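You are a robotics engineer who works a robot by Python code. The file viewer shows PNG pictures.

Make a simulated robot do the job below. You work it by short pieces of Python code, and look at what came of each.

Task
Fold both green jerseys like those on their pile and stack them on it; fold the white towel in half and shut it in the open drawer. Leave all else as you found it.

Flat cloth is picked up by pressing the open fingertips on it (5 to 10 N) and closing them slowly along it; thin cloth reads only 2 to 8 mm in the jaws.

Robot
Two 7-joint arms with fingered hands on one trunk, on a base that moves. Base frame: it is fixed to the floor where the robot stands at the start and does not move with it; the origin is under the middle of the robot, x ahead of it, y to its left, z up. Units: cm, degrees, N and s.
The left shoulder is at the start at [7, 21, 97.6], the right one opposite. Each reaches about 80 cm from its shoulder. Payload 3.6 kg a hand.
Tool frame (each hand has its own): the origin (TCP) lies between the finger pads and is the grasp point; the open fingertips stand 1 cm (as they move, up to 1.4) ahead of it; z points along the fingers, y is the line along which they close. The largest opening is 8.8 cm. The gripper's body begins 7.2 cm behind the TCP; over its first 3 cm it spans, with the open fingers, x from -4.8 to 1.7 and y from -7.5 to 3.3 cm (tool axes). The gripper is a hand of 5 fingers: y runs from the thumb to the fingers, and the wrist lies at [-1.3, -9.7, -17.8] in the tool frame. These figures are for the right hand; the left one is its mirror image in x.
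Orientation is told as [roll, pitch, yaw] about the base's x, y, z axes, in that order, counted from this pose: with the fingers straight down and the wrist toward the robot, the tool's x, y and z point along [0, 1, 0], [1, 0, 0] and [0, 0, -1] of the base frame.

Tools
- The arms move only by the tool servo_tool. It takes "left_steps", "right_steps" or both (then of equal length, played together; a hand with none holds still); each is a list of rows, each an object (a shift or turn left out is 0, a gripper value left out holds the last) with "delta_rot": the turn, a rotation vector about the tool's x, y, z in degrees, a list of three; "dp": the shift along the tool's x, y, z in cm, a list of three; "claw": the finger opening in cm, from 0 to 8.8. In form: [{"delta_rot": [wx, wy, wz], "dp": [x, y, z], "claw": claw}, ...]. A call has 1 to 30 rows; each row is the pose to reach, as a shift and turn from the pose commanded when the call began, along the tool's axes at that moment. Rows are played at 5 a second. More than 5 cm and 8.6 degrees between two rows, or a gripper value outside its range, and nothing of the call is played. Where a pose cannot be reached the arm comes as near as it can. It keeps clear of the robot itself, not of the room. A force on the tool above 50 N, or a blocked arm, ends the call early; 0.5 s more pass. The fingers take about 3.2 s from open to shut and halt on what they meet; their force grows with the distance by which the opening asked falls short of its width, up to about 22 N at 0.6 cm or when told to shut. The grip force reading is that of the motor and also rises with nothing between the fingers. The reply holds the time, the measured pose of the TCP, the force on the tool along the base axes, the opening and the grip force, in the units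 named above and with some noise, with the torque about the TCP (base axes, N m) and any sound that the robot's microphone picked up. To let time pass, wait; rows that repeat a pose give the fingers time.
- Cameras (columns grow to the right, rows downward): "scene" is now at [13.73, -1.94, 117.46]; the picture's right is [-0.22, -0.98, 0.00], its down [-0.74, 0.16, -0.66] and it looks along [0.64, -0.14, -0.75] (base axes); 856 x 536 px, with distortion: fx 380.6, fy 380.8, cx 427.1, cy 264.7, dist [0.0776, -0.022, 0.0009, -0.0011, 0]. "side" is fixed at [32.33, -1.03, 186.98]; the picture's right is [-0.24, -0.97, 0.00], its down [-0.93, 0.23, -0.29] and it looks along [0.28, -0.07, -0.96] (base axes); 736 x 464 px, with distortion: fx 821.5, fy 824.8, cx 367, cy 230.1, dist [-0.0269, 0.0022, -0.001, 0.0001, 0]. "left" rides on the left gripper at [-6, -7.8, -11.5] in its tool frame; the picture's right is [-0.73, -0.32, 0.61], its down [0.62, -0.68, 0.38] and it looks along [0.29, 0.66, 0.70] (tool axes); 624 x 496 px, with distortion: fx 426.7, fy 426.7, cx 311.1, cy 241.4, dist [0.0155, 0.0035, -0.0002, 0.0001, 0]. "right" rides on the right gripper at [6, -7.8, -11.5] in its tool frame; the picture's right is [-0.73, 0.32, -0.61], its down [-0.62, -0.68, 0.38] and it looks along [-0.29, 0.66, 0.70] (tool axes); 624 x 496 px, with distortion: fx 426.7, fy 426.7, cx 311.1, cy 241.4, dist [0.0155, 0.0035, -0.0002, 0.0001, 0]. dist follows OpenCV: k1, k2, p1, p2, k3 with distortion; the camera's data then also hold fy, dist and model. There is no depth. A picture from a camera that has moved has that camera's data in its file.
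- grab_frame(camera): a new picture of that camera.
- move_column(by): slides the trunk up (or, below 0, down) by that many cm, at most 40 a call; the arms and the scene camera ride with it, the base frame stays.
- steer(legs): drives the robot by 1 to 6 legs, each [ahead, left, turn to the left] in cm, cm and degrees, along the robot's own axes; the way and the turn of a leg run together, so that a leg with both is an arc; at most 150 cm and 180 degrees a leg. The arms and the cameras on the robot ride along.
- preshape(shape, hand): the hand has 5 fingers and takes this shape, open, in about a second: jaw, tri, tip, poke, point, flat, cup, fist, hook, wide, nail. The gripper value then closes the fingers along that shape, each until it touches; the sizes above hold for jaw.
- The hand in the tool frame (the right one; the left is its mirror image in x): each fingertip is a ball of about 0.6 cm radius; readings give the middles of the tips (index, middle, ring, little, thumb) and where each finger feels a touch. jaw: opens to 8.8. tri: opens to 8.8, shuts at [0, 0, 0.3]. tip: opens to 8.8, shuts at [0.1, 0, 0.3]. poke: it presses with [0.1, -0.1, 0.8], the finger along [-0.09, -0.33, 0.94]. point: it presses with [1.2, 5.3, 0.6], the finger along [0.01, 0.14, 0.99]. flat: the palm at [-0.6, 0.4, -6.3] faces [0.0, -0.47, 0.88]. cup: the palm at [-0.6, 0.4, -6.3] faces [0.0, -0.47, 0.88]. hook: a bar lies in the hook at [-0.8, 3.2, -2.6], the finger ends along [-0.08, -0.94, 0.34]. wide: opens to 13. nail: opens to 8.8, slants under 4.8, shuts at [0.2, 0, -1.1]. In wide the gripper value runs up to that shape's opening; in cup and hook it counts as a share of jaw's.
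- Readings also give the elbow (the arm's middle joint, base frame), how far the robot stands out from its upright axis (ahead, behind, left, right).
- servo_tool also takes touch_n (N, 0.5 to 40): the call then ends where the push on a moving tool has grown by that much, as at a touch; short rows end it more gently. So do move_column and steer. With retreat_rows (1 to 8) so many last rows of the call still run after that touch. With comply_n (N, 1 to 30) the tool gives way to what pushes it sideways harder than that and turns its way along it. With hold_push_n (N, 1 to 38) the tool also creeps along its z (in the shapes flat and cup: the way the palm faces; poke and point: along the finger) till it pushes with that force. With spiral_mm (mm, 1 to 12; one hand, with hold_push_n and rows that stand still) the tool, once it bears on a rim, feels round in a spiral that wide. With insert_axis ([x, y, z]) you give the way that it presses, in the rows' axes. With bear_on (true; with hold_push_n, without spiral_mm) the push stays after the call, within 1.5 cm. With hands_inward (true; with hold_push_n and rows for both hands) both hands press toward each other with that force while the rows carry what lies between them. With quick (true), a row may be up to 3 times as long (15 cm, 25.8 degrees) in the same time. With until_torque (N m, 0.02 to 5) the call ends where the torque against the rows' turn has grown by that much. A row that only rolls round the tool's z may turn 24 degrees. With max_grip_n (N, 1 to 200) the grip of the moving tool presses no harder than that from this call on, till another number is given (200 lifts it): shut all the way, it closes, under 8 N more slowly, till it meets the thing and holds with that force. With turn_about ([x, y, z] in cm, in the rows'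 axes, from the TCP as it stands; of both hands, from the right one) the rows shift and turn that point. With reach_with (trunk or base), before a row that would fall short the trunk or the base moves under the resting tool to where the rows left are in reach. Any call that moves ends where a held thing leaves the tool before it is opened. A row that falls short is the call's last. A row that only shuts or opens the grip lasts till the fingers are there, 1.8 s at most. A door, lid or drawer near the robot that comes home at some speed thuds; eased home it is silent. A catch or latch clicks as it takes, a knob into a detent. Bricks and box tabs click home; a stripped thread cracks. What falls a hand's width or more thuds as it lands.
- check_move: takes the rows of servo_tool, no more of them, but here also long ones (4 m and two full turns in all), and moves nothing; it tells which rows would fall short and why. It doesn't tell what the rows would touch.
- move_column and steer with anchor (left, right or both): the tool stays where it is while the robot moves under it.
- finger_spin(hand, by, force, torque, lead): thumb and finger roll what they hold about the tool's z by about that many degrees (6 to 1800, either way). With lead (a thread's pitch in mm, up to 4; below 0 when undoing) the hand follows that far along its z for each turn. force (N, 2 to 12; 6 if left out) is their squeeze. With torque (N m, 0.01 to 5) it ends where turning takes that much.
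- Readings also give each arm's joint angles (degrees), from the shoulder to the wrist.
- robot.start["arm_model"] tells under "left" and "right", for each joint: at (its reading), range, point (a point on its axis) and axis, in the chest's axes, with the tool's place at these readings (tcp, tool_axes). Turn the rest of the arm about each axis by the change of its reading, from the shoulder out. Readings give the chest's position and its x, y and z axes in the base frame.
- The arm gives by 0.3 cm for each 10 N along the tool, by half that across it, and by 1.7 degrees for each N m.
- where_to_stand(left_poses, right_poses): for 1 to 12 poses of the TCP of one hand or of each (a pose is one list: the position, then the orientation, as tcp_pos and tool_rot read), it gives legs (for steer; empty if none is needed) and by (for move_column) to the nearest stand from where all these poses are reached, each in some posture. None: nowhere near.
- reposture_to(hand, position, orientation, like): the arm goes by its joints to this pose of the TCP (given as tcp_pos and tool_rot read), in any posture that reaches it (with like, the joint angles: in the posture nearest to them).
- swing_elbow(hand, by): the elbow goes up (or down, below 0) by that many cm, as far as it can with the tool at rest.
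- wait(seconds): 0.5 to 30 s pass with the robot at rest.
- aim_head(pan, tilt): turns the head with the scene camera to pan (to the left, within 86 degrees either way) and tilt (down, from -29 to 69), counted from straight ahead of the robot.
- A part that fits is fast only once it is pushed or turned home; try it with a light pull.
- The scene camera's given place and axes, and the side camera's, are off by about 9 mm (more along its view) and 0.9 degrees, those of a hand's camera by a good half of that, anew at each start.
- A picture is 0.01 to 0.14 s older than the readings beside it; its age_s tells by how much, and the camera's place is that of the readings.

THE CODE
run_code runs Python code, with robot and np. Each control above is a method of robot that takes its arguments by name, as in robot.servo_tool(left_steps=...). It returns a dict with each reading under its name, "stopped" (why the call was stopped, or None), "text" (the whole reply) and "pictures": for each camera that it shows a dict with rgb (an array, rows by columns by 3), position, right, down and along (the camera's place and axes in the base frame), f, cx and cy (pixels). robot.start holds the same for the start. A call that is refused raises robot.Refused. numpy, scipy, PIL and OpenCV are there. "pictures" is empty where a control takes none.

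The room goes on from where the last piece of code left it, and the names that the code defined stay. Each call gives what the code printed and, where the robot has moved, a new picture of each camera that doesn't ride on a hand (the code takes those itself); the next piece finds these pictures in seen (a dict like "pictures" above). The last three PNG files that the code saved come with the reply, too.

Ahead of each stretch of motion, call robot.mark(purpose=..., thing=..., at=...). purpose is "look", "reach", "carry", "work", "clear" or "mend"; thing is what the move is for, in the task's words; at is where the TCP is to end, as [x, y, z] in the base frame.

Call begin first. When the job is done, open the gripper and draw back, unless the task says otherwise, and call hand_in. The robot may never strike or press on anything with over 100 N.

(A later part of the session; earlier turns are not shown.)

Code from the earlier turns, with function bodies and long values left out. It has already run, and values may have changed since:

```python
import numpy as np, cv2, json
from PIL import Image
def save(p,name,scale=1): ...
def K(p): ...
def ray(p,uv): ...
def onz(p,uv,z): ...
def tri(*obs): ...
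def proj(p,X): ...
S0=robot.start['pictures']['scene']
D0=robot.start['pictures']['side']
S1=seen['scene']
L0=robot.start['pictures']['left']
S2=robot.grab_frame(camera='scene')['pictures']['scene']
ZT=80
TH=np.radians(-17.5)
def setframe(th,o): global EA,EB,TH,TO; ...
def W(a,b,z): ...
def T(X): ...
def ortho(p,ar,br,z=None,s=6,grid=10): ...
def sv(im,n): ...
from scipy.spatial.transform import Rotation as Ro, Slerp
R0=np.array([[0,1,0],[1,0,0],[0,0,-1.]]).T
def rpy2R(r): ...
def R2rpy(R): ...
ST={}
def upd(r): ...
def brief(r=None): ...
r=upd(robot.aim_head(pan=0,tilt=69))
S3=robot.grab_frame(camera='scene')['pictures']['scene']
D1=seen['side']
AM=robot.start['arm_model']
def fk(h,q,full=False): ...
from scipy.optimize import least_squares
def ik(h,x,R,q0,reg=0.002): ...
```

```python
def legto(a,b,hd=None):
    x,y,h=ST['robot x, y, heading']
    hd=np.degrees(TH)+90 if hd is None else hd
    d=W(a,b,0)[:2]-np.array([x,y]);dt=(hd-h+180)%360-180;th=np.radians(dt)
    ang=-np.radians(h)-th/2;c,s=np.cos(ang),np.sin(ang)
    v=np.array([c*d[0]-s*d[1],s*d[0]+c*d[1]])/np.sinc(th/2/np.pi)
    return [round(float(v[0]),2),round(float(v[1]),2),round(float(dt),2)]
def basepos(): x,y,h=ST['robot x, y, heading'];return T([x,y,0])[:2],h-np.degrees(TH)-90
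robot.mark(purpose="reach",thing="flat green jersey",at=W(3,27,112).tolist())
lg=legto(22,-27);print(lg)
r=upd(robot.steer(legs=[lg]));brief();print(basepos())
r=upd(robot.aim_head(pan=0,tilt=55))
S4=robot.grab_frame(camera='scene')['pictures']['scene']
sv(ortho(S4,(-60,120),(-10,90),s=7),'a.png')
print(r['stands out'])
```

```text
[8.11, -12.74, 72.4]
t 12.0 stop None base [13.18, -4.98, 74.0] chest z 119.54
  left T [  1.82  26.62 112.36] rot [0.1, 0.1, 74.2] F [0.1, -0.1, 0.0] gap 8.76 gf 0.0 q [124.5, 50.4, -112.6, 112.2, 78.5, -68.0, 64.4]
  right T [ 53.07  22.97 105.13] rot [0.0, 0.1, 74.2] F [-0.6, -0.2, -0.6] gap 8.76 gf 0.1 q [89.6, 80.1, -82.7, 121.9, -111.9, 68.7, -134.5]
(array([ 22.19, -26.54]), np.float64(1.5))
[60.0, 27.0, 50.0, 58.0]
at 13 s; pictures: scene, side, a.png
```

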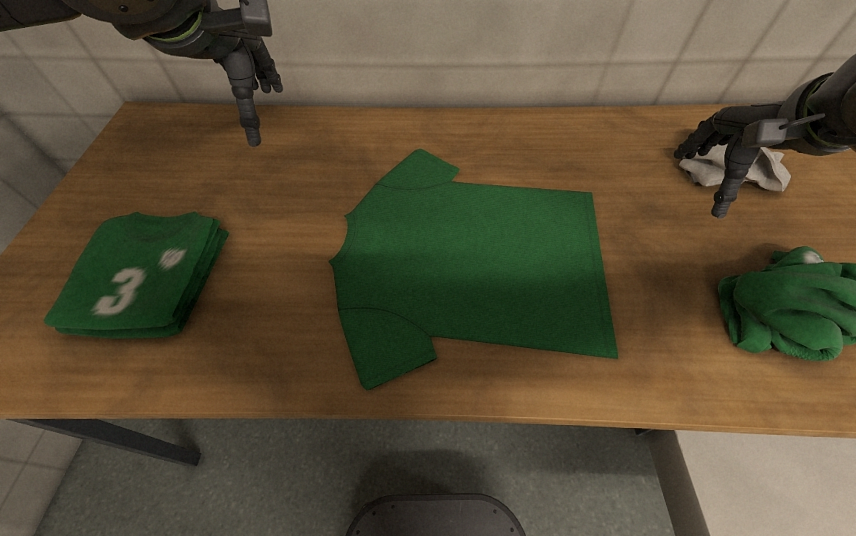

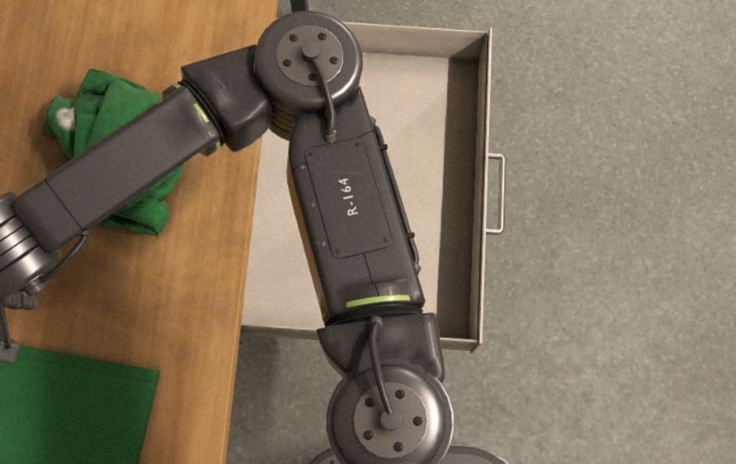

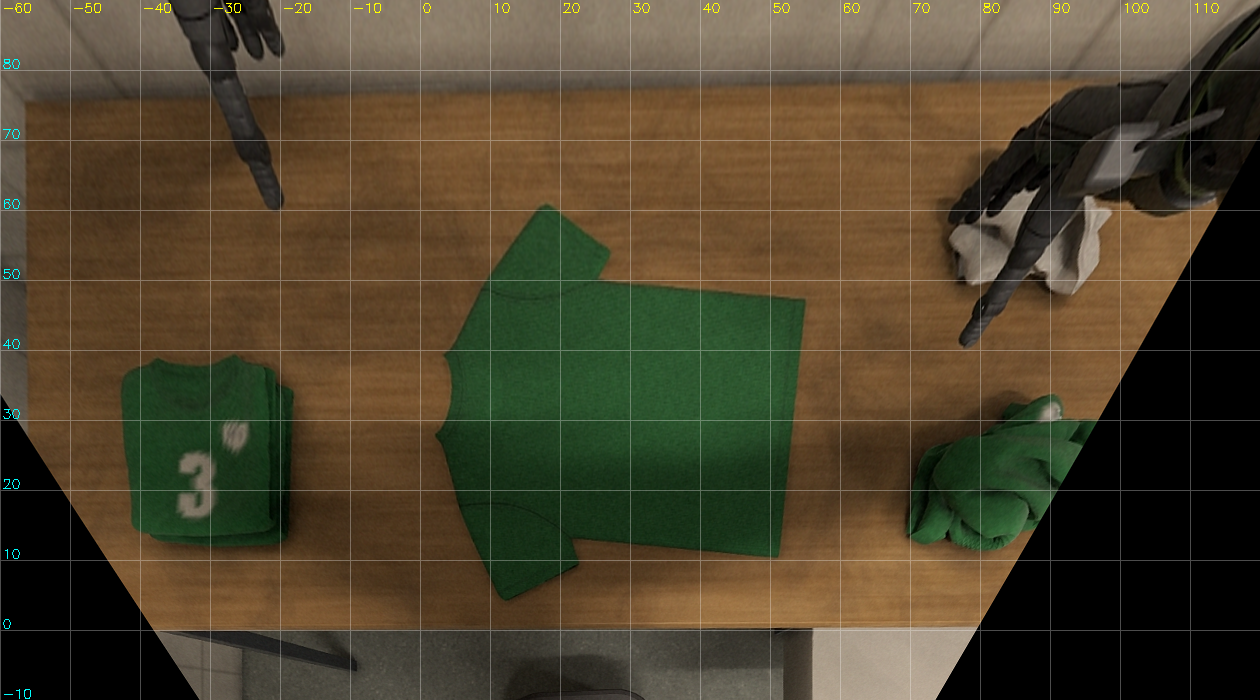

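```python
def crop(p,u0,v0,u1,v1,s=4,gain=1.0,tick=10):
    im=cv2.resize(p['rgb'][v0:v1,u0:u1],None,fx=s,fy=s,interpolation=cv2.INTER_CUBIC)
    im=np.clip(im.astype(float)*gain,0,255).astype(np.uint8)
    if tick:
        for u in range((u0//tick+1)*tick,u1,tick):
            c=int((u-u0+.5)*s);cv2.line(im,(c,0),(c,6),(255,255,0),1)
            if u%(2*tick)==0: cv2.putText(im,str(u),(c-12,18),0,.4,(255,255,0),1)
        for v in range((v0//tick+1)*tick,v1,tick):
            c=int((v-v0+.5)*s);cv2.line(im,(0,c),(6,c),(0,255,255),1)
            if v%(2*tick)==0: cv2.putText(im,str(v),(8,c+4),0,.4,(0,255,255),1)
    return im
sv(crop(S4,30,190,250,350,6,1.8),'a.png')
sv(crop(S2,110,220,350,380,6,1.8),'b.png')
LL=robot.grab_frame(camera='left')['pictures']['left'];RR=robot.grab_frame(camera='right')['pictures']['right']
sv(np.hstack([LL['rgb'],RR['rgb']]),'c.png')
```

```text
at 13 s; pictures: a.png, b.png, c.png
```

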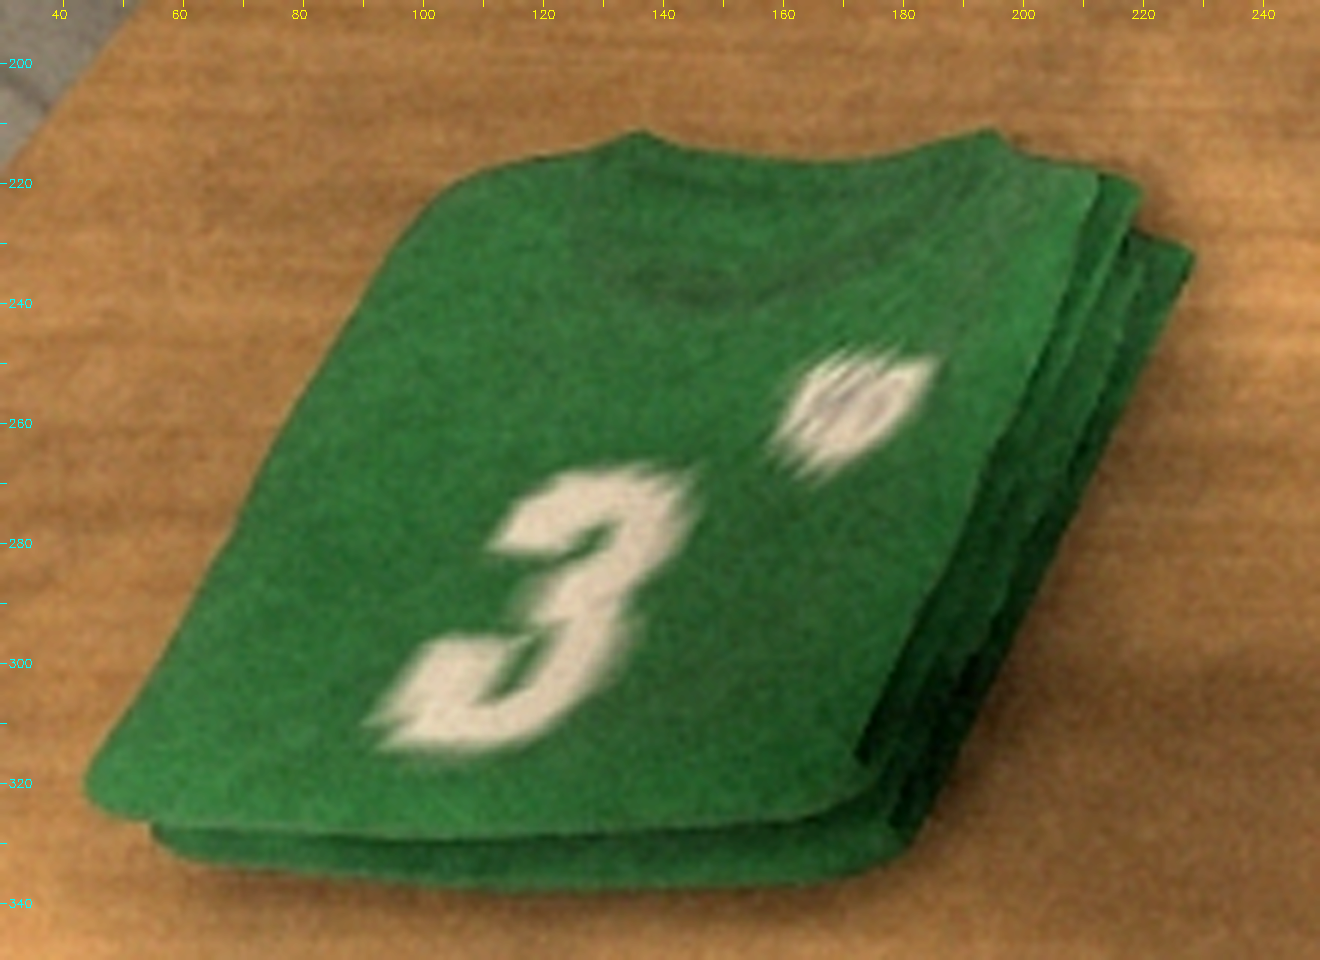

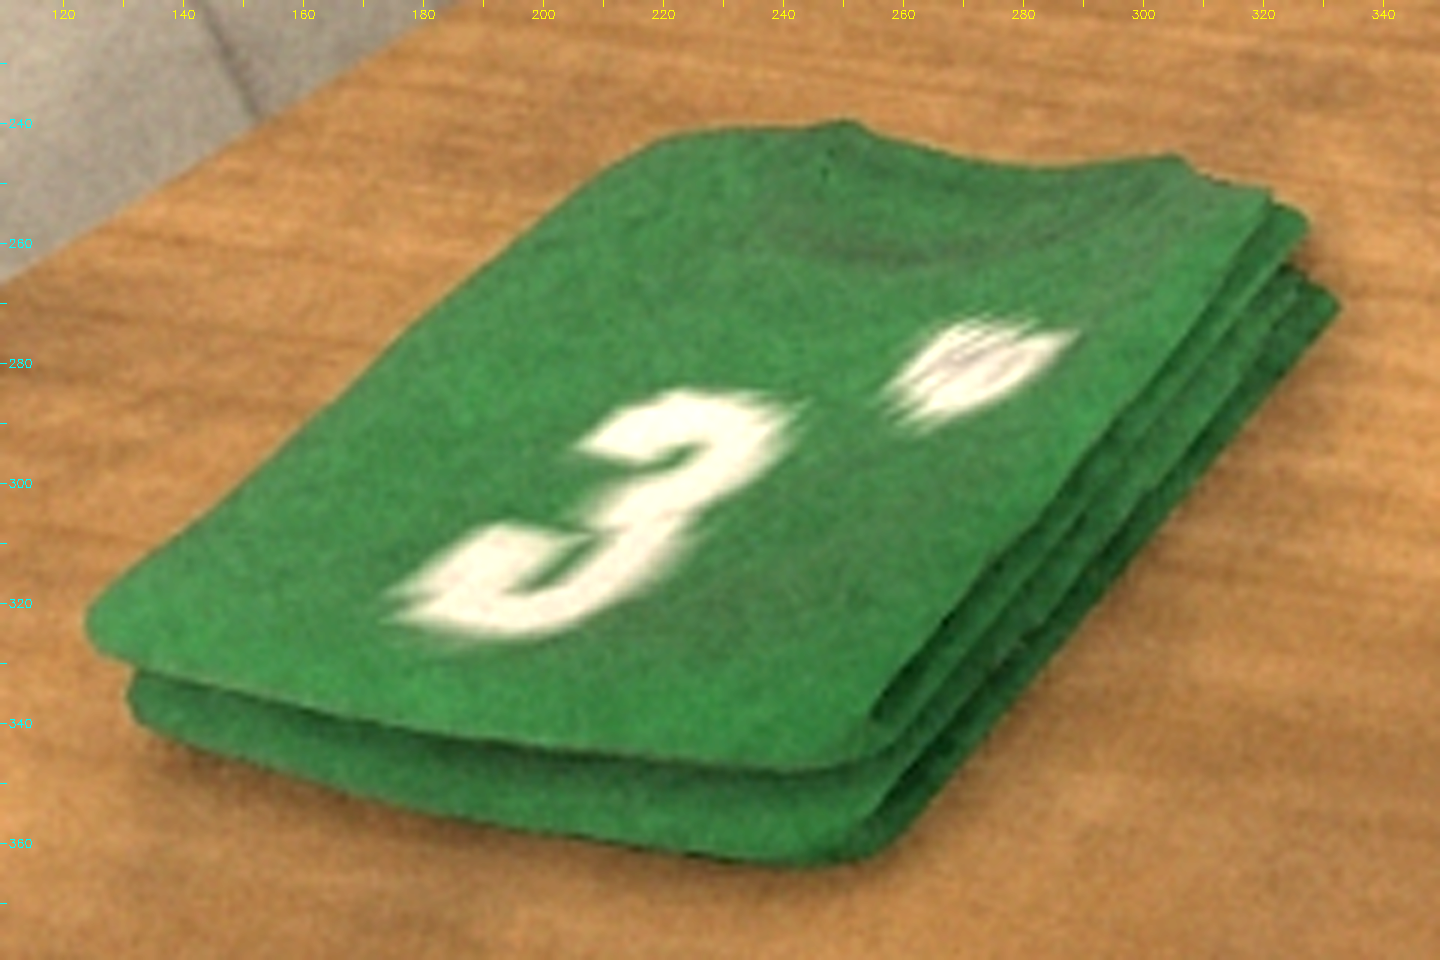

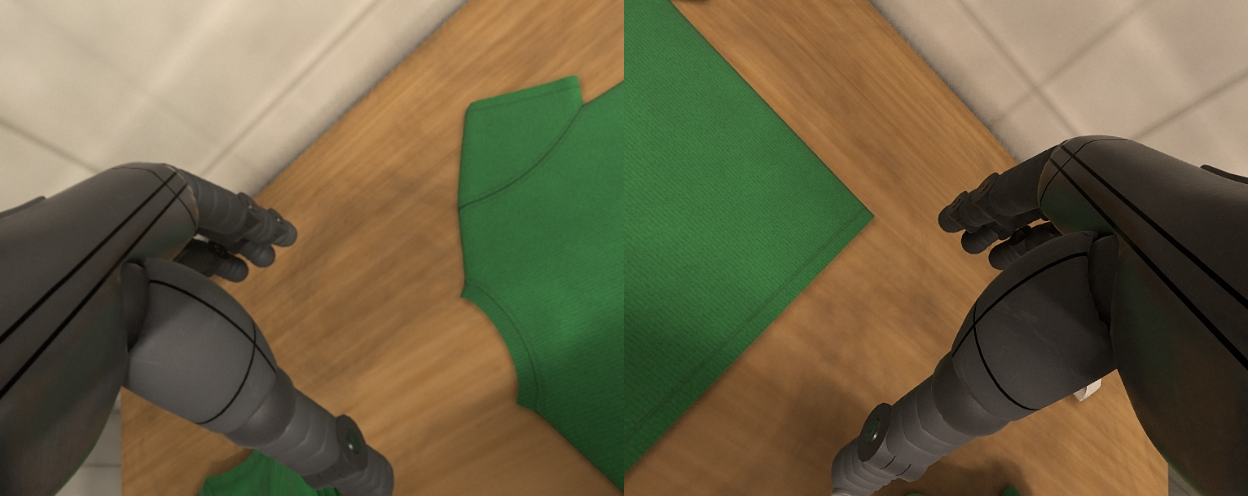

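```python
def tipw(h,i,st=None):
    st=st or ST
    return np.array(st[h+'_tcp_pos'])+rpy2R(st[h+'_tool_rot'])@np.array(st[h+'_fingertips'][i])
st0=robot.start
obs=[ # pic, cam, point, uv
(S0,'scene','hn',(183,281)),(S1,'scene','hn',(623,322)),(S3,'scene','hn',(305,175)),(S4,'scene','hn',(618,358)),(D1,'side','hn',(159,371)),(L0,'left','hn',(413,466)),
(S1,'scene','hf',(519,188)),(S2,'scene','hf',(794,286)),(S3,'scene','hf',(127,106)),(S4,'scene','hf',(592,192.5)),(RR,'right','hf',(249.5,215.5)),
(S1,'scene','snl',(417,384)),(S2,'scene','snl',(597,464)),(S3,'scene','snl',(233,332)),(S4,'scene','snl',(437,359)),
(S1,'scene','an',(404,360)),(S2,'scene','an',(582,429)),(S3,'scene','an',(207,332)),(S4,'scene','an',(431.5,336.5)),
(S4,'scene','sfl',(459,170)),(LL,'left','sfl',(576,76)),(S4,'scene','af',(452.5,181.5)),(LL,'left','af',(583,103)),
(S4,'scene','cf',(344.5,215.5)),(LL,'left','cf',(461,296)),(S2,'scene','cf',(459,271)),
(S4,'scene','cn',(329,261)),(LL,'left','cn',(517,404)),(S2,'scene','cn',(438,313)),
(S4,'scene','tc',(125,101.5)),(S2,'scene','tc',(269,169)),
(S0,'scene','d1',(502,107)),(D0,'side','d1',(491,29)),(S3,'scene','d1',(591,23)),
(S0,'scene','d2',(516,277)),(D0,'side','d2',(479,345)),(S3,'scene','d2',(547,213)),
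]
fixed=[(S4,'scene',tipw('left',4),(253.5,139.5)),(S4,'scene',tipw('right',4),(719,211)),(S3,'scene',None,None),
(S0,'scene',tipw('left',4,st0),(162,230)),(S0,'scene',tipw('right',4,st0),(617.5,231)),(S1,'scene',tipw('left',4,st0),(665,283)),(D0,'side',tipw('right',4,st0),(581,317)),(D0,'side',tipw('right',0,st0),(554,247.5)),
(S0,'scene',tipw('right',0,st0),(576,185)),(L0,'left',tipw('left',0,st0),(288,234)),(RR,'right',tipw('right',0),(325,219))]
fixed=[f for f in fixed if f[2] is not None]
names=sorted({o[2] for o in obs});cams=['scene','side','left','right']
def corr(p,c):
    q=dict(p);M=np.stack([p['right'],p['down'],p['along']],1)
    U,_,Vt=np.linalg.svd(M);M=U@Vt
    M2=M@Ro.from_rotvec(np.radians(c[:3])).as_matrix()
    q['position']=p['position']+M@c[3:6];q['right'],q['down'],q['along']=M2.T;return q
flat={'hn','hf','snl','an','sfl','af','cf','cn'}
x0=np.r_[np.zeros(24),79.,np.concatenate([onz(*[(o[0],o[3]) for o in obs if o[2]==n][0],79) for n in names])]
def res(x):
    C={c:x[6*i:6*i+6] for i,c in enumerate(cams)};P={n:x[25+3*i:28+3*i] for i,n in enumerate(names)};r=[]
    for p,c,n,uv in obs: r+=list(proj(corr(p,C[c]),P[n])[0]-uv)
    for p,c,X,uv in fixed: r+=list((proj(corr(p,C[c]),X)[0]-uv)/2)
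    for n in flat: r.append((P[n][2]-x[24]-.4)/.15)
    r.append((P['tc'][2]-x[24])/.15)
    for c in cams:
        k=1 if c in('scene','side') else .55
        r+=list(C[c][:3]/(.7*k))+list(C[c][3:]/(.7*k))
    return np.array(r)
s=least_squares(res,x0,loss='soft_l1')
x=s.x;CAL={c:x[6*i:6*i+6] for i,c in enumerate(cams)};print(CAL,'ZT',x[24])
for i,n in enumerate(names): print(n,T(x[25+3*i:28+3*i]))
print(res(x)[:2*(len(obs)+len(fixed))].reshape(-1,2).T)
```

```text
{'scene': array([-0.17, -0.4 ,  0.92, -0.51, -0.44,  0.11]), 'side': array([-0.45,  0.15, -0.01,  0.13,  0.15,  0.05]), 'left': array([-0.06,  0.41,  0.24, -0.06, -0.4 , -0.39]), 'right': array([-0.41,  0.1 , -0.05,  0.22,  0.14,  0.01])} ZT 79.90760349104096
af [24.6  50.01 80.27]
an [20.63 13.2  80.29]
cf [ 2.61 39.58 80.29]
cn [ 1.27 28.1  80.3 ]
d1 [103.94 -32.1   76.59]
d2 [ 56.27 -31.77  76.69]
hf [54.03 46.19 80.38]
hn [49.75 10.14 80.32]
sfl [26.37 53.43 80.31]
snl [21.54  9.53 80.32]
tc [-58.27  77.82  79.9 ]
[[-0.53 -0.49  0.78  0.68 -0.11  0.27 -0.56 -0.93  0.94  1.14  0.05  0.72 -0.17 -0.44 -0.06 -2.1   1.11 -0.58 -0.01  0.24  0.04 -0.91  0.37  0.36
  -0.05 -0.03  0.04 -0.09  0.15  0.23 -0.24 -0.05 -0.31  0.49 -0.66  2.27 -0.78  2.2   0.42  0.37 -0.71  1.51 -0.4  -0.73 -0.74 -0.91  0.07]
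 [ 0.44 -1.1   0.47  0.18 -0.27 -0.09  0.23 -0.56  0.01 -0.36  0.37 -0.05  0.54  0.42 -0.76  0.63  0.14 -0.44  0.08 -0.38  0.21 -0.99 -0.01  0.25
   0.15 -0.53  0.65 -0.01 -0.35  0.3  -0.7   0.04 -0.01  0.08 -0.7  -0.07  1.08 -0.33  0.47 -0.81  0.14  0.34  1.08  0.02  0.34 -0.28 -0.19]]
at 13 s; pictures: none, as the robot has not moved
```

```python
ZT=80.0
def cam(n='scene'): return corr(robot.grab_frame(camera=n)['pictures'][n],CAL[n])
S4c=corr(S4,CAL['scene']);S2c=corr(S2,CAL['scene'])
def px(p,uv,z=None): return T(onz(p,uv,ZT+.3 if z is None else z))
for n,(u1,u2) in dict(cl=((136,211),(251,239.5)),cr=((194.5,211),(305,245)),bl=((43.5,321),(123.5,323)),br=((172,317),(254.5,340)),tr=((212,219),(321,251.5)),trb=((228.5,232),(333,270.5)),b3=((91,314),(174,323)),badge=((171,257),(271,281))).items():
    X,e=tri((S4c,u1),(S2c,u2));print(n,T(X),e)
print('edge',px(S4c,(30,417),80),px(S4c,(400,419),80),px(S4c,(840,433),80),'back',px(S4c,(130,101.5),80),px(S4c,(700,104),80))
sv(ortho(S4c,(-10,70),(-5,70),z=80.3,s=14,grid=5),'a.png')
sv(ortho(S4c,(-50,-10),(5,45),z=85,s=20,grid=5),'b.png')
```

```text
cl [-36.45  37.91  82.91] [0.01, 0.01]
cr [-25.58  38.01  83.  ] [0.03, 0.03]
bl [-39.85  14.55  83.09] [0.0, 0.0]
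br [-20.88  15.34  82.83] [0.04, 0.04]
tr [-20.77  35.03  84.13] [0.04, 0.04]
trb [-19.26  34.94  80.41] [0.06, 0.06]
b3 [-33.05  15.66  83.31] [0.08, 0.08]
badge [-25.54  26.92  83.14] [0.01, 0.01]
edge [-36.28   1.08  80.  ] [16.21  0.54 80.  ] [76.06  0.6  80.  ] back [-57.03  77.84  80.  ] [86.12 76.46 80.  ]
at 13 s; pictures: a.png, b.png
```

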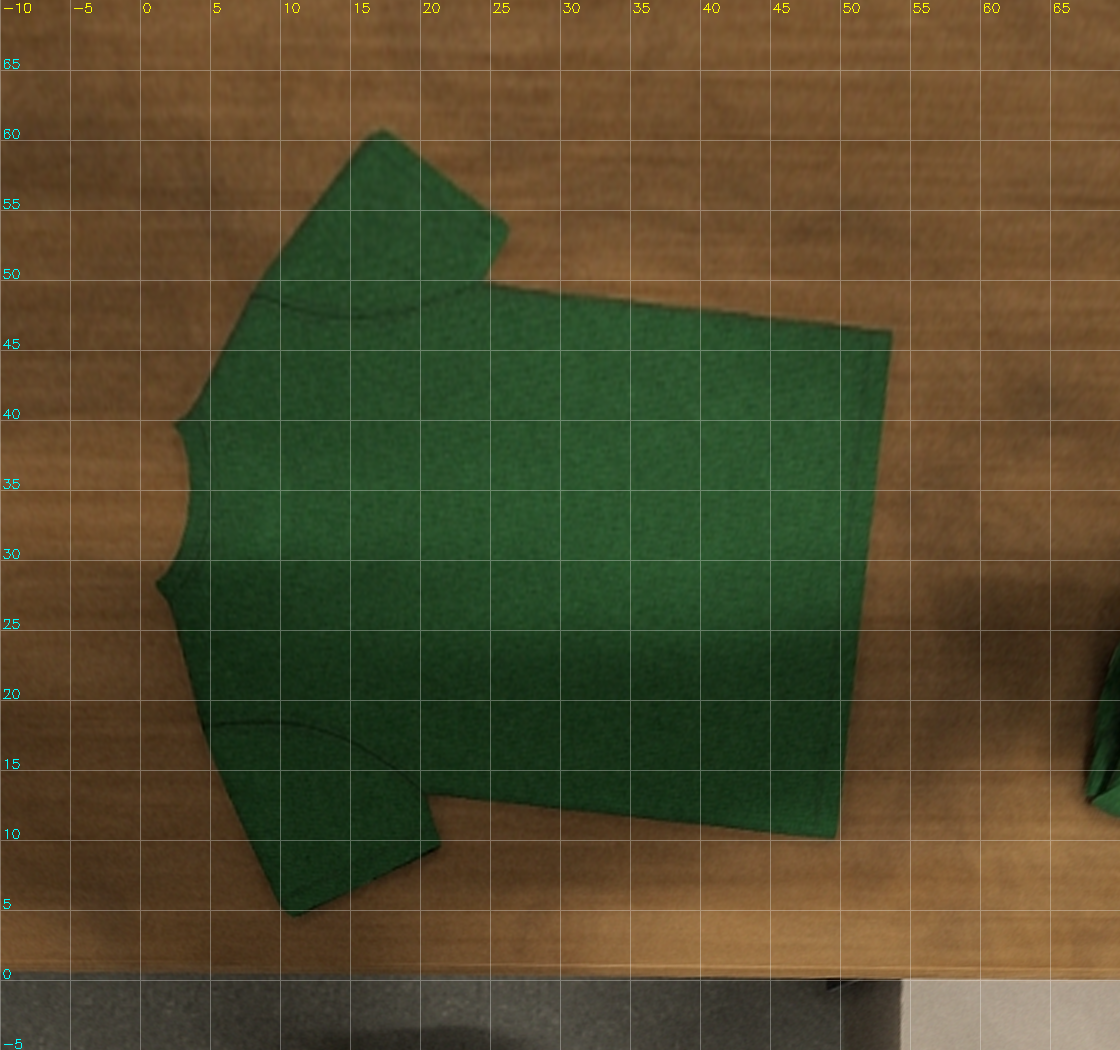

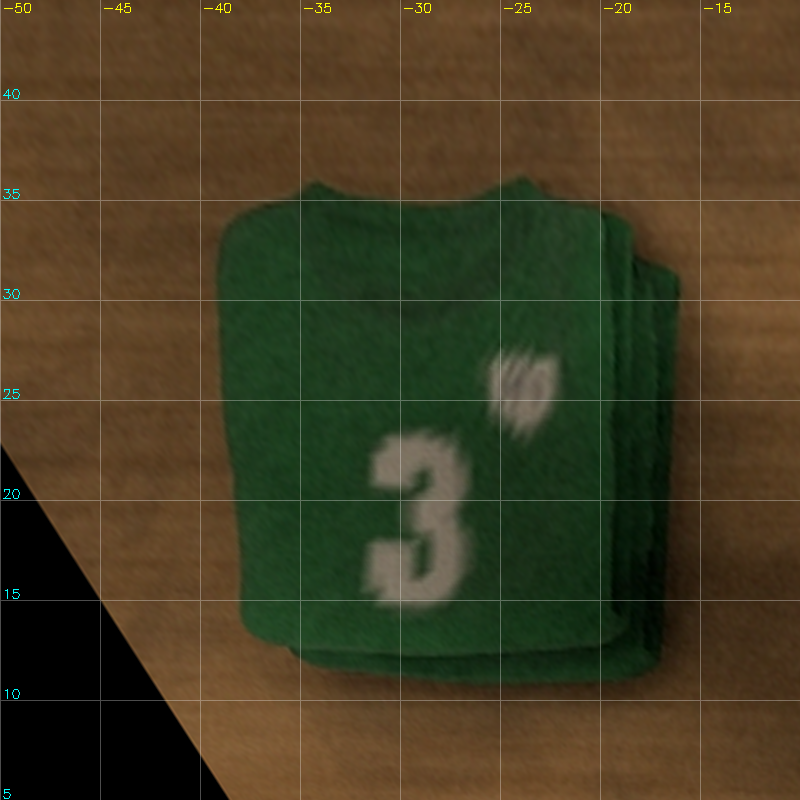

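```python
from scipy.interpolate import PchipInterpolator
from scipy.spatial.transform import RotationSpline
def ori(yaw=0,ta=0,tb=0):
    return Ro.from_rotvec(EA*np.radians(ta)).as_matrix()@Ro.from_rotvec(EB*np.radians(tb)).as_matrix()@Ro.from_euler('z',np.degrees(TH)+90+yaw,degrees=True).as_matrix()@R0
def pose(h): return T(ST[h+'_tcp_pos']),rpy2R(ST[h+'_tool_rot'])
CLAW={'left':8.8,'right':8.8}
def torows(h,seq):
    p0,Q=pose(h);w0=W(*p0);out=[]
    for p,R,c in seq:
        d={'dp':(Q.T@(W(*p)-w0)).round(3).tolist(),'delta_rot':np.degrees(Ro.from_matrix(Q.T@R).as_rotvec()).round(3).tolist()}
        if c is not None: d['claw']=round(float(c),2)
        out.append(d)
    return out
def fill(h,wps):
    p,R=pose(h);c=CLAW[h];o=[(p,R,c)]
    for w in wps:
        w=tuple(w)+(None,)*(3-len(w))
        p=p if w[0] is None else np.array(w[0],float);R=R if w[1] is None else w[1];c=c if w[2] is None else w[2]
        o.append((p,R,c))
    return o
def plan(L=None,R=None,v=3.6,w=6.5,ease=True,cv=0.6):
    H={h:fill(h,x) for h,x in(('left',L),('right',R)) if x}
    n=len(next(iter(H.values())));assert all(len(x)==n for x in H.values())
    dt=[max(max(np.linalg.norm(x[i+1][0]-x[i][0])/v,np.degrees(Ro.from_matrix(x[i][1].T@x[i+1][1]).magnitude())/w,abs(x[i+1][2]-x[i][2])/cv,.3) for x in H.values()) for i in range(n-1)]
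    tt=np.r_[0,np.cumsum(dt)];N=int(np.ceil(tt[-1]))+(2 if ease else 0)
    while True:
        if ease:
            sp=np.minimum(np.minimum(np.arange(1,N+1),np.arange(N,0,-1))/2.5,1);ts=np.cumsum(sp)/sp.sum()*tt[-1]
        else: ts=np.arange(1,N+1)/N*tt[-1]
        ts[-1]=tt[-1];out={};ok=True
        for h,x in H.items():
            P=PchipInterpolator(tt,np.array([k[0] for k in x]))(ts)
            q=Ro.from_matrix([k[1] for k in x]).as_quat()
            for i in range(1,n):
                if q[i]@q[i-1]<0:q[i]*=-1
            Rs=Ro.from_quat(PchipInterpolator(tt,q)(ts)).as_matrix()
            C=np.interp(ts,tt,[k[2] for k in x]);chg=any(abs(k[2]-x[0][2])>1e-6 for k in x)
            out[h]=[(P[i],Rs[i],C[i] if chg else None) for i in range(N)]
            PP=np.vstack([x[0][0],P]);RR_=np.concatenate([x[0][1][None],Rs])
            if np.linalg.norm(np.diff(PP,axis=0),axis=1).max()>min(4.7,v*1.35) or max(np.degrees(Ro.from_matrix(RR_[i].T@RR_[i+1]).magnitude()) for i in range(N))>8.0: ok=False
        if ok: return out
        N+=1
def play(seqs,quiet=False,**kw):
    N=len(next(iter(seqs.values())));k=int(np.ceil(N/30));m=int(np.ceil(N/k))
    for i in range(0,N,m):
        r=upd(robot.servo_tool(**{h+'_steps':torows(h,s[i:i+m]) for h,s in seqs.items()},**kw))
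        for h,s in seqs.items():
            c=s[min(i+m,N)-1][2]
            if c is not None: CLAW[h]=float(c)
        err={h:round(float(np.linalg.norm(pose(h)[0]-s[min(i+m,N)-1][0])),2) for h,s in seqs.items()}
        if r['stopped'] or (max(err.values())>1.5 and 'hold_push_n' not in kw): print('!! STOP',r['stopped'],err);print(r['text'][:500]);break
    if not quiet: brief();print('  rows',N,'err',err)
    return r
def go(L=None,R=None,v=3.6,w=6.5,cv=0.6,quiet=False,**kw): return play(plan(L,R,v,w,cv=cv),quiet,**kw)
def chk(L=None,R=None):
    r=robot.check_move(**{h+'_steps':torows(h,[(p,Q,None) for p,Q,c in fill(h,x)[1:]]) for h,x in(('left',L),('right',R)) if x})
    print(r['text'])
class Fr:
    def __init__(s,o,ang): s.o=np.array(o,float);s.ang=ang;a=np.radians(ang);s.u=np.array([np.cos(a),np.sin(a)]);s.v=np.array([-np.sin(a),np.cos(a)])
    def __call__(s,x,y,z): return np.r_[s.o+x*s.u+y*s.v,z]
    def inv(s,p): d=np.array(p[:2])-s.o;return np.array([d@s.u,d@s.v])
J=Fr((1.9,33.9),-6.5)
for nm,p in dict(hn=(49.7,10.1),hf=(53.8,46.3),sun=(10.7,4.5),suf=(17.2,60.9),sln=(21.5,9.5),slf=(26.4,53.5)).items(): print(nm,J.inv(p))
yl,yr=-90-6.5,90-6.5
chk(L=[(J(14.5,-24.5,90),ori(yl)),(J(14.5,-24.5,81),ori(yl)),(J(16,-10,93),ori(yl,-15)),(J(16,4.5,83),ori(yl,-30))],
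    R=[(J(46,-16.7,90),ori(yr)),(J(46,-16.7,81),ori(yr)),(J(44,-10,87),ori(yr,-15)),(J(44,-3.3,83),ori(yr,-30))])
```

```text
hn [ 50.19 -18.24]
hf [50.16 18.2 ]
sun [ 12.07 -28.21]
suf [12.15 28.56]
sln [ 22.24 -22.02]
slf [22.12 22.25]
left hand would fall short: row 4 (row 4: joint 5, 6 at its end (1 is at the shoulder); short by 9.9 cm and 10.0 degrees; no clear posture reaches the last pose from here; it does with the base 20.0 cm ahead and 0.0 to the left; with reach_with the robot looks for a place from which the rows are in reach)
right hand would fall short: row 1, 2, 3, 4 (row 1: joint 7 at its end (1 is at the shoulder); short by 12.0 cm and 49.0 degrees; another posture of the arm reaches the last pose; with reach_with the robot looks for a place from which the rows are in reach)
left fingertips at the last pose, as now bent (base frame): [[32.7, 53.9, 83.5], [33.3, 54.9, 82.7], [33.8, 56.1, 82.2], [34.4, 58.0, 83.0], [23.8, 58.2, 82.7]]
right fingertips at the last pose, as now bent (base frame): [[46.1, 39.2, 82.9], [46.5, 40.3, 82.1], [47.0, 41.5, 81.7], [47.9, 43.2, 82.4], [55.3, 35.8, 83.3]]
at 13 s; pictures: scene, side
```

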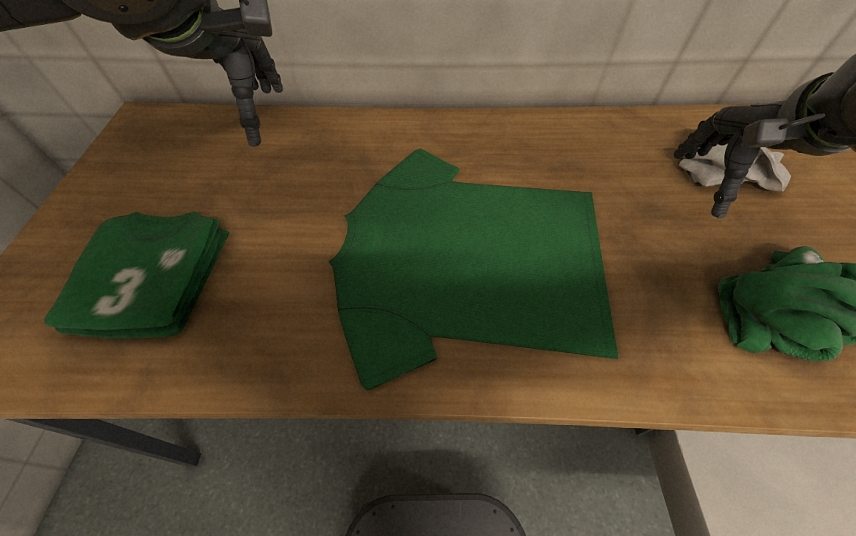

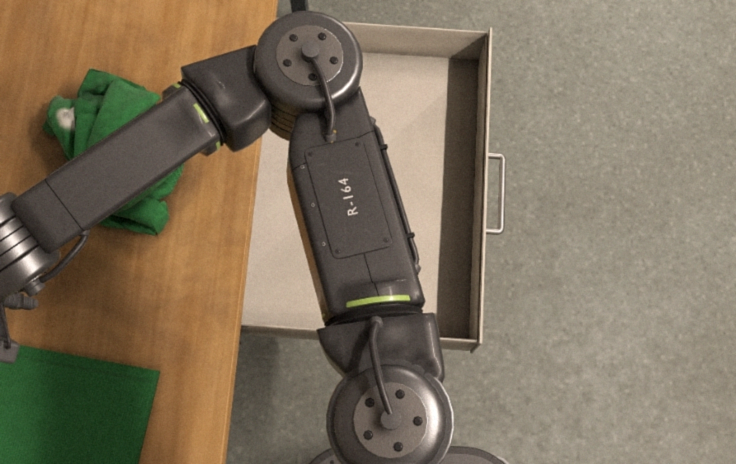

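```python
def tochest(p,R,base=None):
    if base is None:
        c=np.array(ST['chest position']);C=np.array(ST['chest axes']).T
    else:
        a,b,hd,z=base;c=W(a,b,z);C=Ro.from_euler('z',np.degrees(TH)+90+hd,degrees=True).as_matrix()
    return C.T@(W(*p)-c),C.T@R
QN=np.array([100,60,-90,100,70,-55,40.])
def ikbest(h,p,R,base=None,q0=None):
    x,Q=tochest(p,R,base);rg=np.array(AM[h]['range']);mid=rg.mean(1);hw=(rg[:,1]-rg[:,0])/2
    q0=QN if q0 is None else np.array(q0,float)
    q,e,ea=ik(h,x,Q,q0)
    def f(q):
        a,B=fk(h,q);return np.r_[(a-x)*3,Ro.from_matrix(B@Q.T).as_rotvec()*90,((q-mid)/hw)**5*.6,(q-q0)*.002]
    s=least_squares(f,q,bounds=(rg[:,0]+1,rg[:,1]-1),max_nfev=40);q=s.x
    return q,np.linalg.norm(s.fun[:3])/3,np.degrees(np.linalg.norm(s.fun[3:6])/90),(hw-abs(q-mid)).min()
def test(h,wps,base=None,q0=None):
    for p,R in wps:
        q,e,ea,m=ikbest(h,p,R,base,q0);q0=q
        print(h,np.array(p),q.round(0),'err %.1f %.1f margin %.0f'%(e,ea,m))
print(ST['chest axes'])
for ta in(0,-15):
  test('left',[(J(14.5,-24.5,90),ori(yl)),(J(14.5,-24.5,81),ori(yl)),(J(16,-10,93),ori(yl,ta/2)),(J(16,4.5,83),ori(yl,ta))])
  test('right',[(J(46,-16.7,90),ori(yr)),(J(46,-16.7,81),ori(yr)),(J(44,-10,87),ori(yr,ta/2)),(J(44,-3.3,83),ori(yr,ta))])
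print()
for base in((22,-20,-15,119.5),(26,-19,-10,112),(26,-19,-20,112)):
  print(base)
  for yy,ta in((-96,25),(-60,20),(0,0)):
    test('left',[(J(14,25,81),ori(yy,ta))],base)
    test('right',[(J(46,16.7,81),ori(-yy-13,ta))],base)
```

```text
[[0.2738, 0.9618, -0.0024], [-0.9618, 0.2738, 0.0005], [0.0011, 0.0022, 1.0]]
left [13.53  7.92 90.  ] [ 71.  53. -93. 125.  89. -49. -32.] err 0.0 0.0 margin 19
left [13.53  7.92 81.  ] [ 55.  49. -89. 116.  81. -46. -40.] err 0.0 0.0 margin 28
left [16.67 22.15 93.  ] [ 80.  35. -91.  92. 109. -57. -51.] err 0.0 0.0 margin 24
left [18.31 36.56 83.  ] [ 71.  -4. -80.  11. 114. -71. -95.] err 1.6 2.0 margin 9
right [45.71 12.1  90.  ] [ 65.  79. -86. 119. 107. -49. -56.] err 0.0 0.0 margin 25
right [45.71 12.1  81.  ] [ 48.  72. -80. 109. 103. -42. -63.] err 0.0 0.0 margin 35
right [44.49 18.98 87.  ] [ 60.  66. -80. 102. 107. -53. -60.] err 0.0 0.0 margin 28
right [45.24 25.64 83.  ] [ 61.  54. -81.  79. 113. -56. -72.] err 0.0 0.0 margin 25
left [13.53  7.92 90.  ] [ 71.  53. -93. 125.  89. -49. -32.] err 0.0 0.0 margin 19
left [13.53  7.92 81.  ] [ 55.  49. -89. 116.  81. -46. -40.] err 0.0 0.0 margin 28
left [16.67 22.15 93.  ] [ 82.  32. -94.  85. 119. -61. -54.] err 0.0 0.0 margin 20
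left [18.31 36.56 83.  ] [ 72.  -3. -84.  11. 120. -79. -87.] err 4.7 6.1 margin 2
right [45.71 12.1  90.  ] [ 65.  79. -86. 119. 107. -49. -56.] err 0.0 0.0 margin 25
right [45.71 12.1  81.  ] [ 48.  72. -80. 109. 103. -42. -63.] err 0.0 0.0 margin 35
right [44.49 18.98 87.  ] [ 67.  63. -87.  96. 114. -58. -60.] err 0.0 0.0 margin 23
right [45.24 25.64 83.  ] [ 72.  44. -97.  62. 129. -67. -75.] err 0.0 0.0 margin 14

(22, -20, -15, 119.5)
left [18.64 57.15 81.  ] [  69.   14.  -87.   11.  131.  -48. -115.] err 2.8 2.8 margin 9
right [49.49 45.29 81.  ] [  68.    5.  -80.   11.  128.  -56. -124.] err 2.1 2.3 margin 9
left [18.64 57.15 81.  ] [ 64.  13. -55.  12. 102. -34. -84.] err 0.3 0.3 margin 10
right [49.49 45.29 81.  ] [ 58.  11. -53.  28.  97. -39. -82.] err 0.0 0.0 margin 26
left [18.64 57.15 81.  ] [ 70.   6. -88.  11.  65. -36.  33.] err 0.7 0.6 margin 9
right [49.49 45.29 81.  ] [ 68.   9. -87.  38.  51. -42.  43.] err 0.0 0.0 margin 32
(26, -19, -10, 112)
left [18.64 57.15 81.  ] [  75.   12.  -77.   11.  118.  -57. -111.] err 1.4 1.6 margin 9
right [49.49 45.29 81.  ] [ 66.  24. -68.  48. 105. -54. -95.] err 0.0 0.0 margin 27
left [18.64 57.15 81.  ] [ 66.  23. -65.  38.  92. -38. -59.] err 0.0 0.0 margin 36
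right [49.49 45.29 81.  ] [ 65.  32. -76.  66.  88. -31. -40.] err 0.0 0.0 margin 50
left [18.64 57.15 81.  ] [ 76.  16. -87.  36.  60. -48.  41.] err 0.0 0.0 margin 33
right [49.49 45.29 81.  ] [ 78.  23. -96.  66.  51. -54.  62.] err 0.0 0.0 margin 27
(26, -19, -20, 112)
left [18.64 57.15 81.  ] [  68.   34.  -65.   35.  105.  -56. -100.] err 0.0 0.0 margin 25
right [49.49 45.29 81.  ] [  73.   -4.  -67.   12.  109.  -61. -114.] err 0.4 0.4 margin 10
left [18.64 57.15 81.  ] [ 63.  45. -70.  58.  92. -32. -46.] err 0.0 0.0 margin 49
right [49.49 45.29 81.  ] [ 65.  13. -71.  49.  91. -36. -54.] err 0.0 0.0 margin 36
left [18.64 57.15 81.  ] [ 76.  38. -90.  57.  56. -51.  54.] err 0.0 0.0 margin 30
right [49.49 45.29 81.  ] [ 77.   5. -92.  48.  54. -52.  50.] err 0.0 0.0 margin 28
at 13 s; pictures: none, as the robot has not moved
```

```python
for base in((25,-20,-15,114),):
  print(base)
  for yl,yr in((-66.5,83.5),(-96.5,60)):
    test('left',[(J(14.5,-24.5,90),ori(yl)),(J(14.5,-24.5,81),ori(yl)),(J(16,-10,93),ori(yl,-10)),(J(16,4.5,83),ori(yl,-20))],base)
    test('right',[(J(46,-16.7,90),ori(yr)),(J(46,-16.7,81),ori(yr)),(J(44,-10,87),ori(yr,-10)),(J(44,-3.3,83),ori(yr,-20))],base)
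  for yy,ta in((-80,20),(-60,10),(-60,0)):
    test('left',[(J(14,25,81),ori(yy,ta))],base)
    test('right',[(J(46,16.7,81),ori(-yy-13,ta))],base)
```

```text
(25, -20, -15, 114)
left [13.53  7.92 90.  ] [ 106.   93. -129.  143.   83.  -40.   -8.] err 6.9 8.7 margin 1
left [13.53  7.92 81.  ] [  72.   85. -123.  143.   27.  -27.   31.] err 3.4 3.4 margin 1
left [16.67 22.15 93.  ] [ 86.  75. -92. 130.  93. -53.   3.] err 0.0 0.0 margin 14
left [18.31 36.56 83.  ] [ 74.  50. -90.  79. 112. -57. -28.] err 0.0 0.0 margin 24
right [45.71 12.1  90.  ] [ 81.  60. -92. 125. 104. -54. -42.] err 0.0 0.0 margin 19
right [45.71 12.1  81.  ] [ 65.  57. -91. 118.  95. -49. -47.] err 0.0 0.0 margin 26
right [44.49 18.98 87.  ] [ 82.  43. -97. 100. 117. -60. -50.] err 0.0 0.0 margin 21
right [45.24 25.64 83.  ] [  82.   25. -106.   66.  133.  -70.  -65.] err 0.0 0.0 margin 11
left [13.53  7.92 90.  ] [ 102.   89. -122.  143.  101.  -47.  -40.] err 3.5 4.5 margin 1
left [13.53  7.92 81.  ] [  63.   85. -105.  143.   71.  -33.  -28.] err 0.5 0.6 margin 1
left [16.67 22.15 93.  ] [ 86.  71. -93. 118. 118. -60. -41.] err 0.0 0.0 margin 21
left [18.31 36.56 83.  ] [  79.   40. -101.   59.  138.  -73.  -71.] err 0.0 0.0 margin 8
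right [45.71 12.1  90.  ] [ 78.  65. -91. 134.  83. -48.  -8.] err 0.0 0.0 margin 10
right [45.71 12.1  81.  ] [ 59.  61. -87. 126.  70. -43. -11.] err 0.0 0.0 margin 18
right [44.49 18.98 87.  ] [ 78.  48. -92. 111.  95. -54. -16.] err 0.0 0.0 margin 27
right [45.24 25.64 83.  ] [ 80.  33. -98.  81. 113. -59. -32.] err 0.0 0.0 margin 22
left [18.64 57.15 81.  ] [ 73.  18. -81.  11. 126. -50. -99.] err 0.7 0.7 margin 9
right [49.49 45.29 81.  ] [ 66.   9. -61.  28. 101. -53. -91.] err 0.0 0.0 margin 26
left [18.64 57.15 81.  ] [ 72.  17. -72.  12. 111. -47. -72.] err 0.4 0.5 margin 10
right [49.49 45.29 81.  ] [ 67.  11. -68.  35.  95. -47. -59.] err 0.0 0.0 margin 33
left [18.64 57.15 81.  ] [ 74.  17. -79.  11. 114. -54. -65.] err 2.4 2.7 margin 9
right [49.49 45.29 81.  ] [ 75.   1. -82.  11. 114. -55. -65.] err 0.9 1.1 margin 9
at 13 s; pictures: none, as the robot has not moved
```

```python
yl,yr=-66.5,83.5
test('left',[(J(15.2,-24.7,81),ori(yl)),(J(15.2,-10,93),ori(yl,-8)),(J(15.2,4.5,83),ori(yl,-15))])
pR=J(46.6,-16.8,96)
q,e,ea,m=ikbest('right',pR,ori(yr));print(q,e,m)
robot.mark(purpose="reach",thing="near hem corner and near sleeve of the flat green jersey",at=W(*J(46.6,-16.8,81.3)).tolist())
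r=upd(robot.reposture_to(hand='right',position=W(*pR).tolist(),orientation=R2rpy(ori(yr)).tolist(),like=q.tolist()));brief()
r=go(L=[(J(14,-23,92),ori(yl+8),5),(J(15.2,-24.7,82.6),ori(yl),4.0)],R=[(J(46.6,-16.8,89),ori(yr),5),(J(46.6,-16.8,82.6),ori(yr),3.5)])
print(ST['left_fingertips'],ST['right_fingertips'])
LL=cam('left');RR=cam('right');sv(np.hstack([LL['rgb'],RR['rgb']]),'c.png')
```

```text
left [14.21  7.64 81.  ] [ 53.  52. -93. 125.  43. -42.  15.] err 0.0 0.0 margin 19
left [15.87 22.24 93.  ] [ 77.  39. -88.  99.  92. -53. -10.] err 0.0 0.0 margin 28
left [17.51 36.65 83.  ] [ 71.  -3. -74.  11. 104. -67. -61.] err 1.3 1.6 margin 9
[ 77.38  83.03 -87.98 122.13 112.17 -56.45 -53.13] 0.00027960432522161545 21.867568633541637
t 17.7 stop None base [13.17, -4.98, 74.0] chest z 119.57
  left T [  1.86  26.67 112.34] rot [0.1, 0.1, 74.2] F [0.2, 0.0, -0.3] gap 8.76 gf 0.0 q [124.4, 50.4, -112.7, 112.1, 78.5, -68.0, 64.4]
  right T [46.36 12.   95.95] rot [0.1, 0.1, 156.1] F [0.2, -0.3, 0.1] gap 8.78 gf 0.1 q [72.3, 83.1, -82.5, 122.3, 111.6, -57.2, -52.8]
t 21.9 stop None base [13.17, -4.98, 74.0] chest z 119.54
  left T [14.15  7.57 82.66] rot [-0.1, -0.2, 6.2] F [0.3, -0.2, -0.1] gap 4.01 gf 0.0 q [82.3, 47.3, -124.5, 128.2, 31.8, -30.9, 41.3]
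  right T [46.24 11.88 82.62] rot [0.1, 0.1, 156.1] F [-0.3, -0.1, 0.5] gap 3.48 gf 0.0 q [60.3, 75.0, -92.8, 111.7, 106.5, -40.6, -63.9]
  rows 15 err {'left': 0.11, 'right': 0.08}
[[-0.57, 2.61, 0.29], [0.87, 2.6, 0.33], [2.35, 2.69, 0.05], [3.6, 2.82, -0.94], [0.06, -2.75, 0.19]] [[0.54, 2.38, 0.32], [-0.9, 2.37, 0.2], [-2.29, 2.35, 0.02], [-3.62, 2.46, -0.97], [0.0, -2.38, 0.39]]
at 22 s; pictures: scene, side, c.png
```

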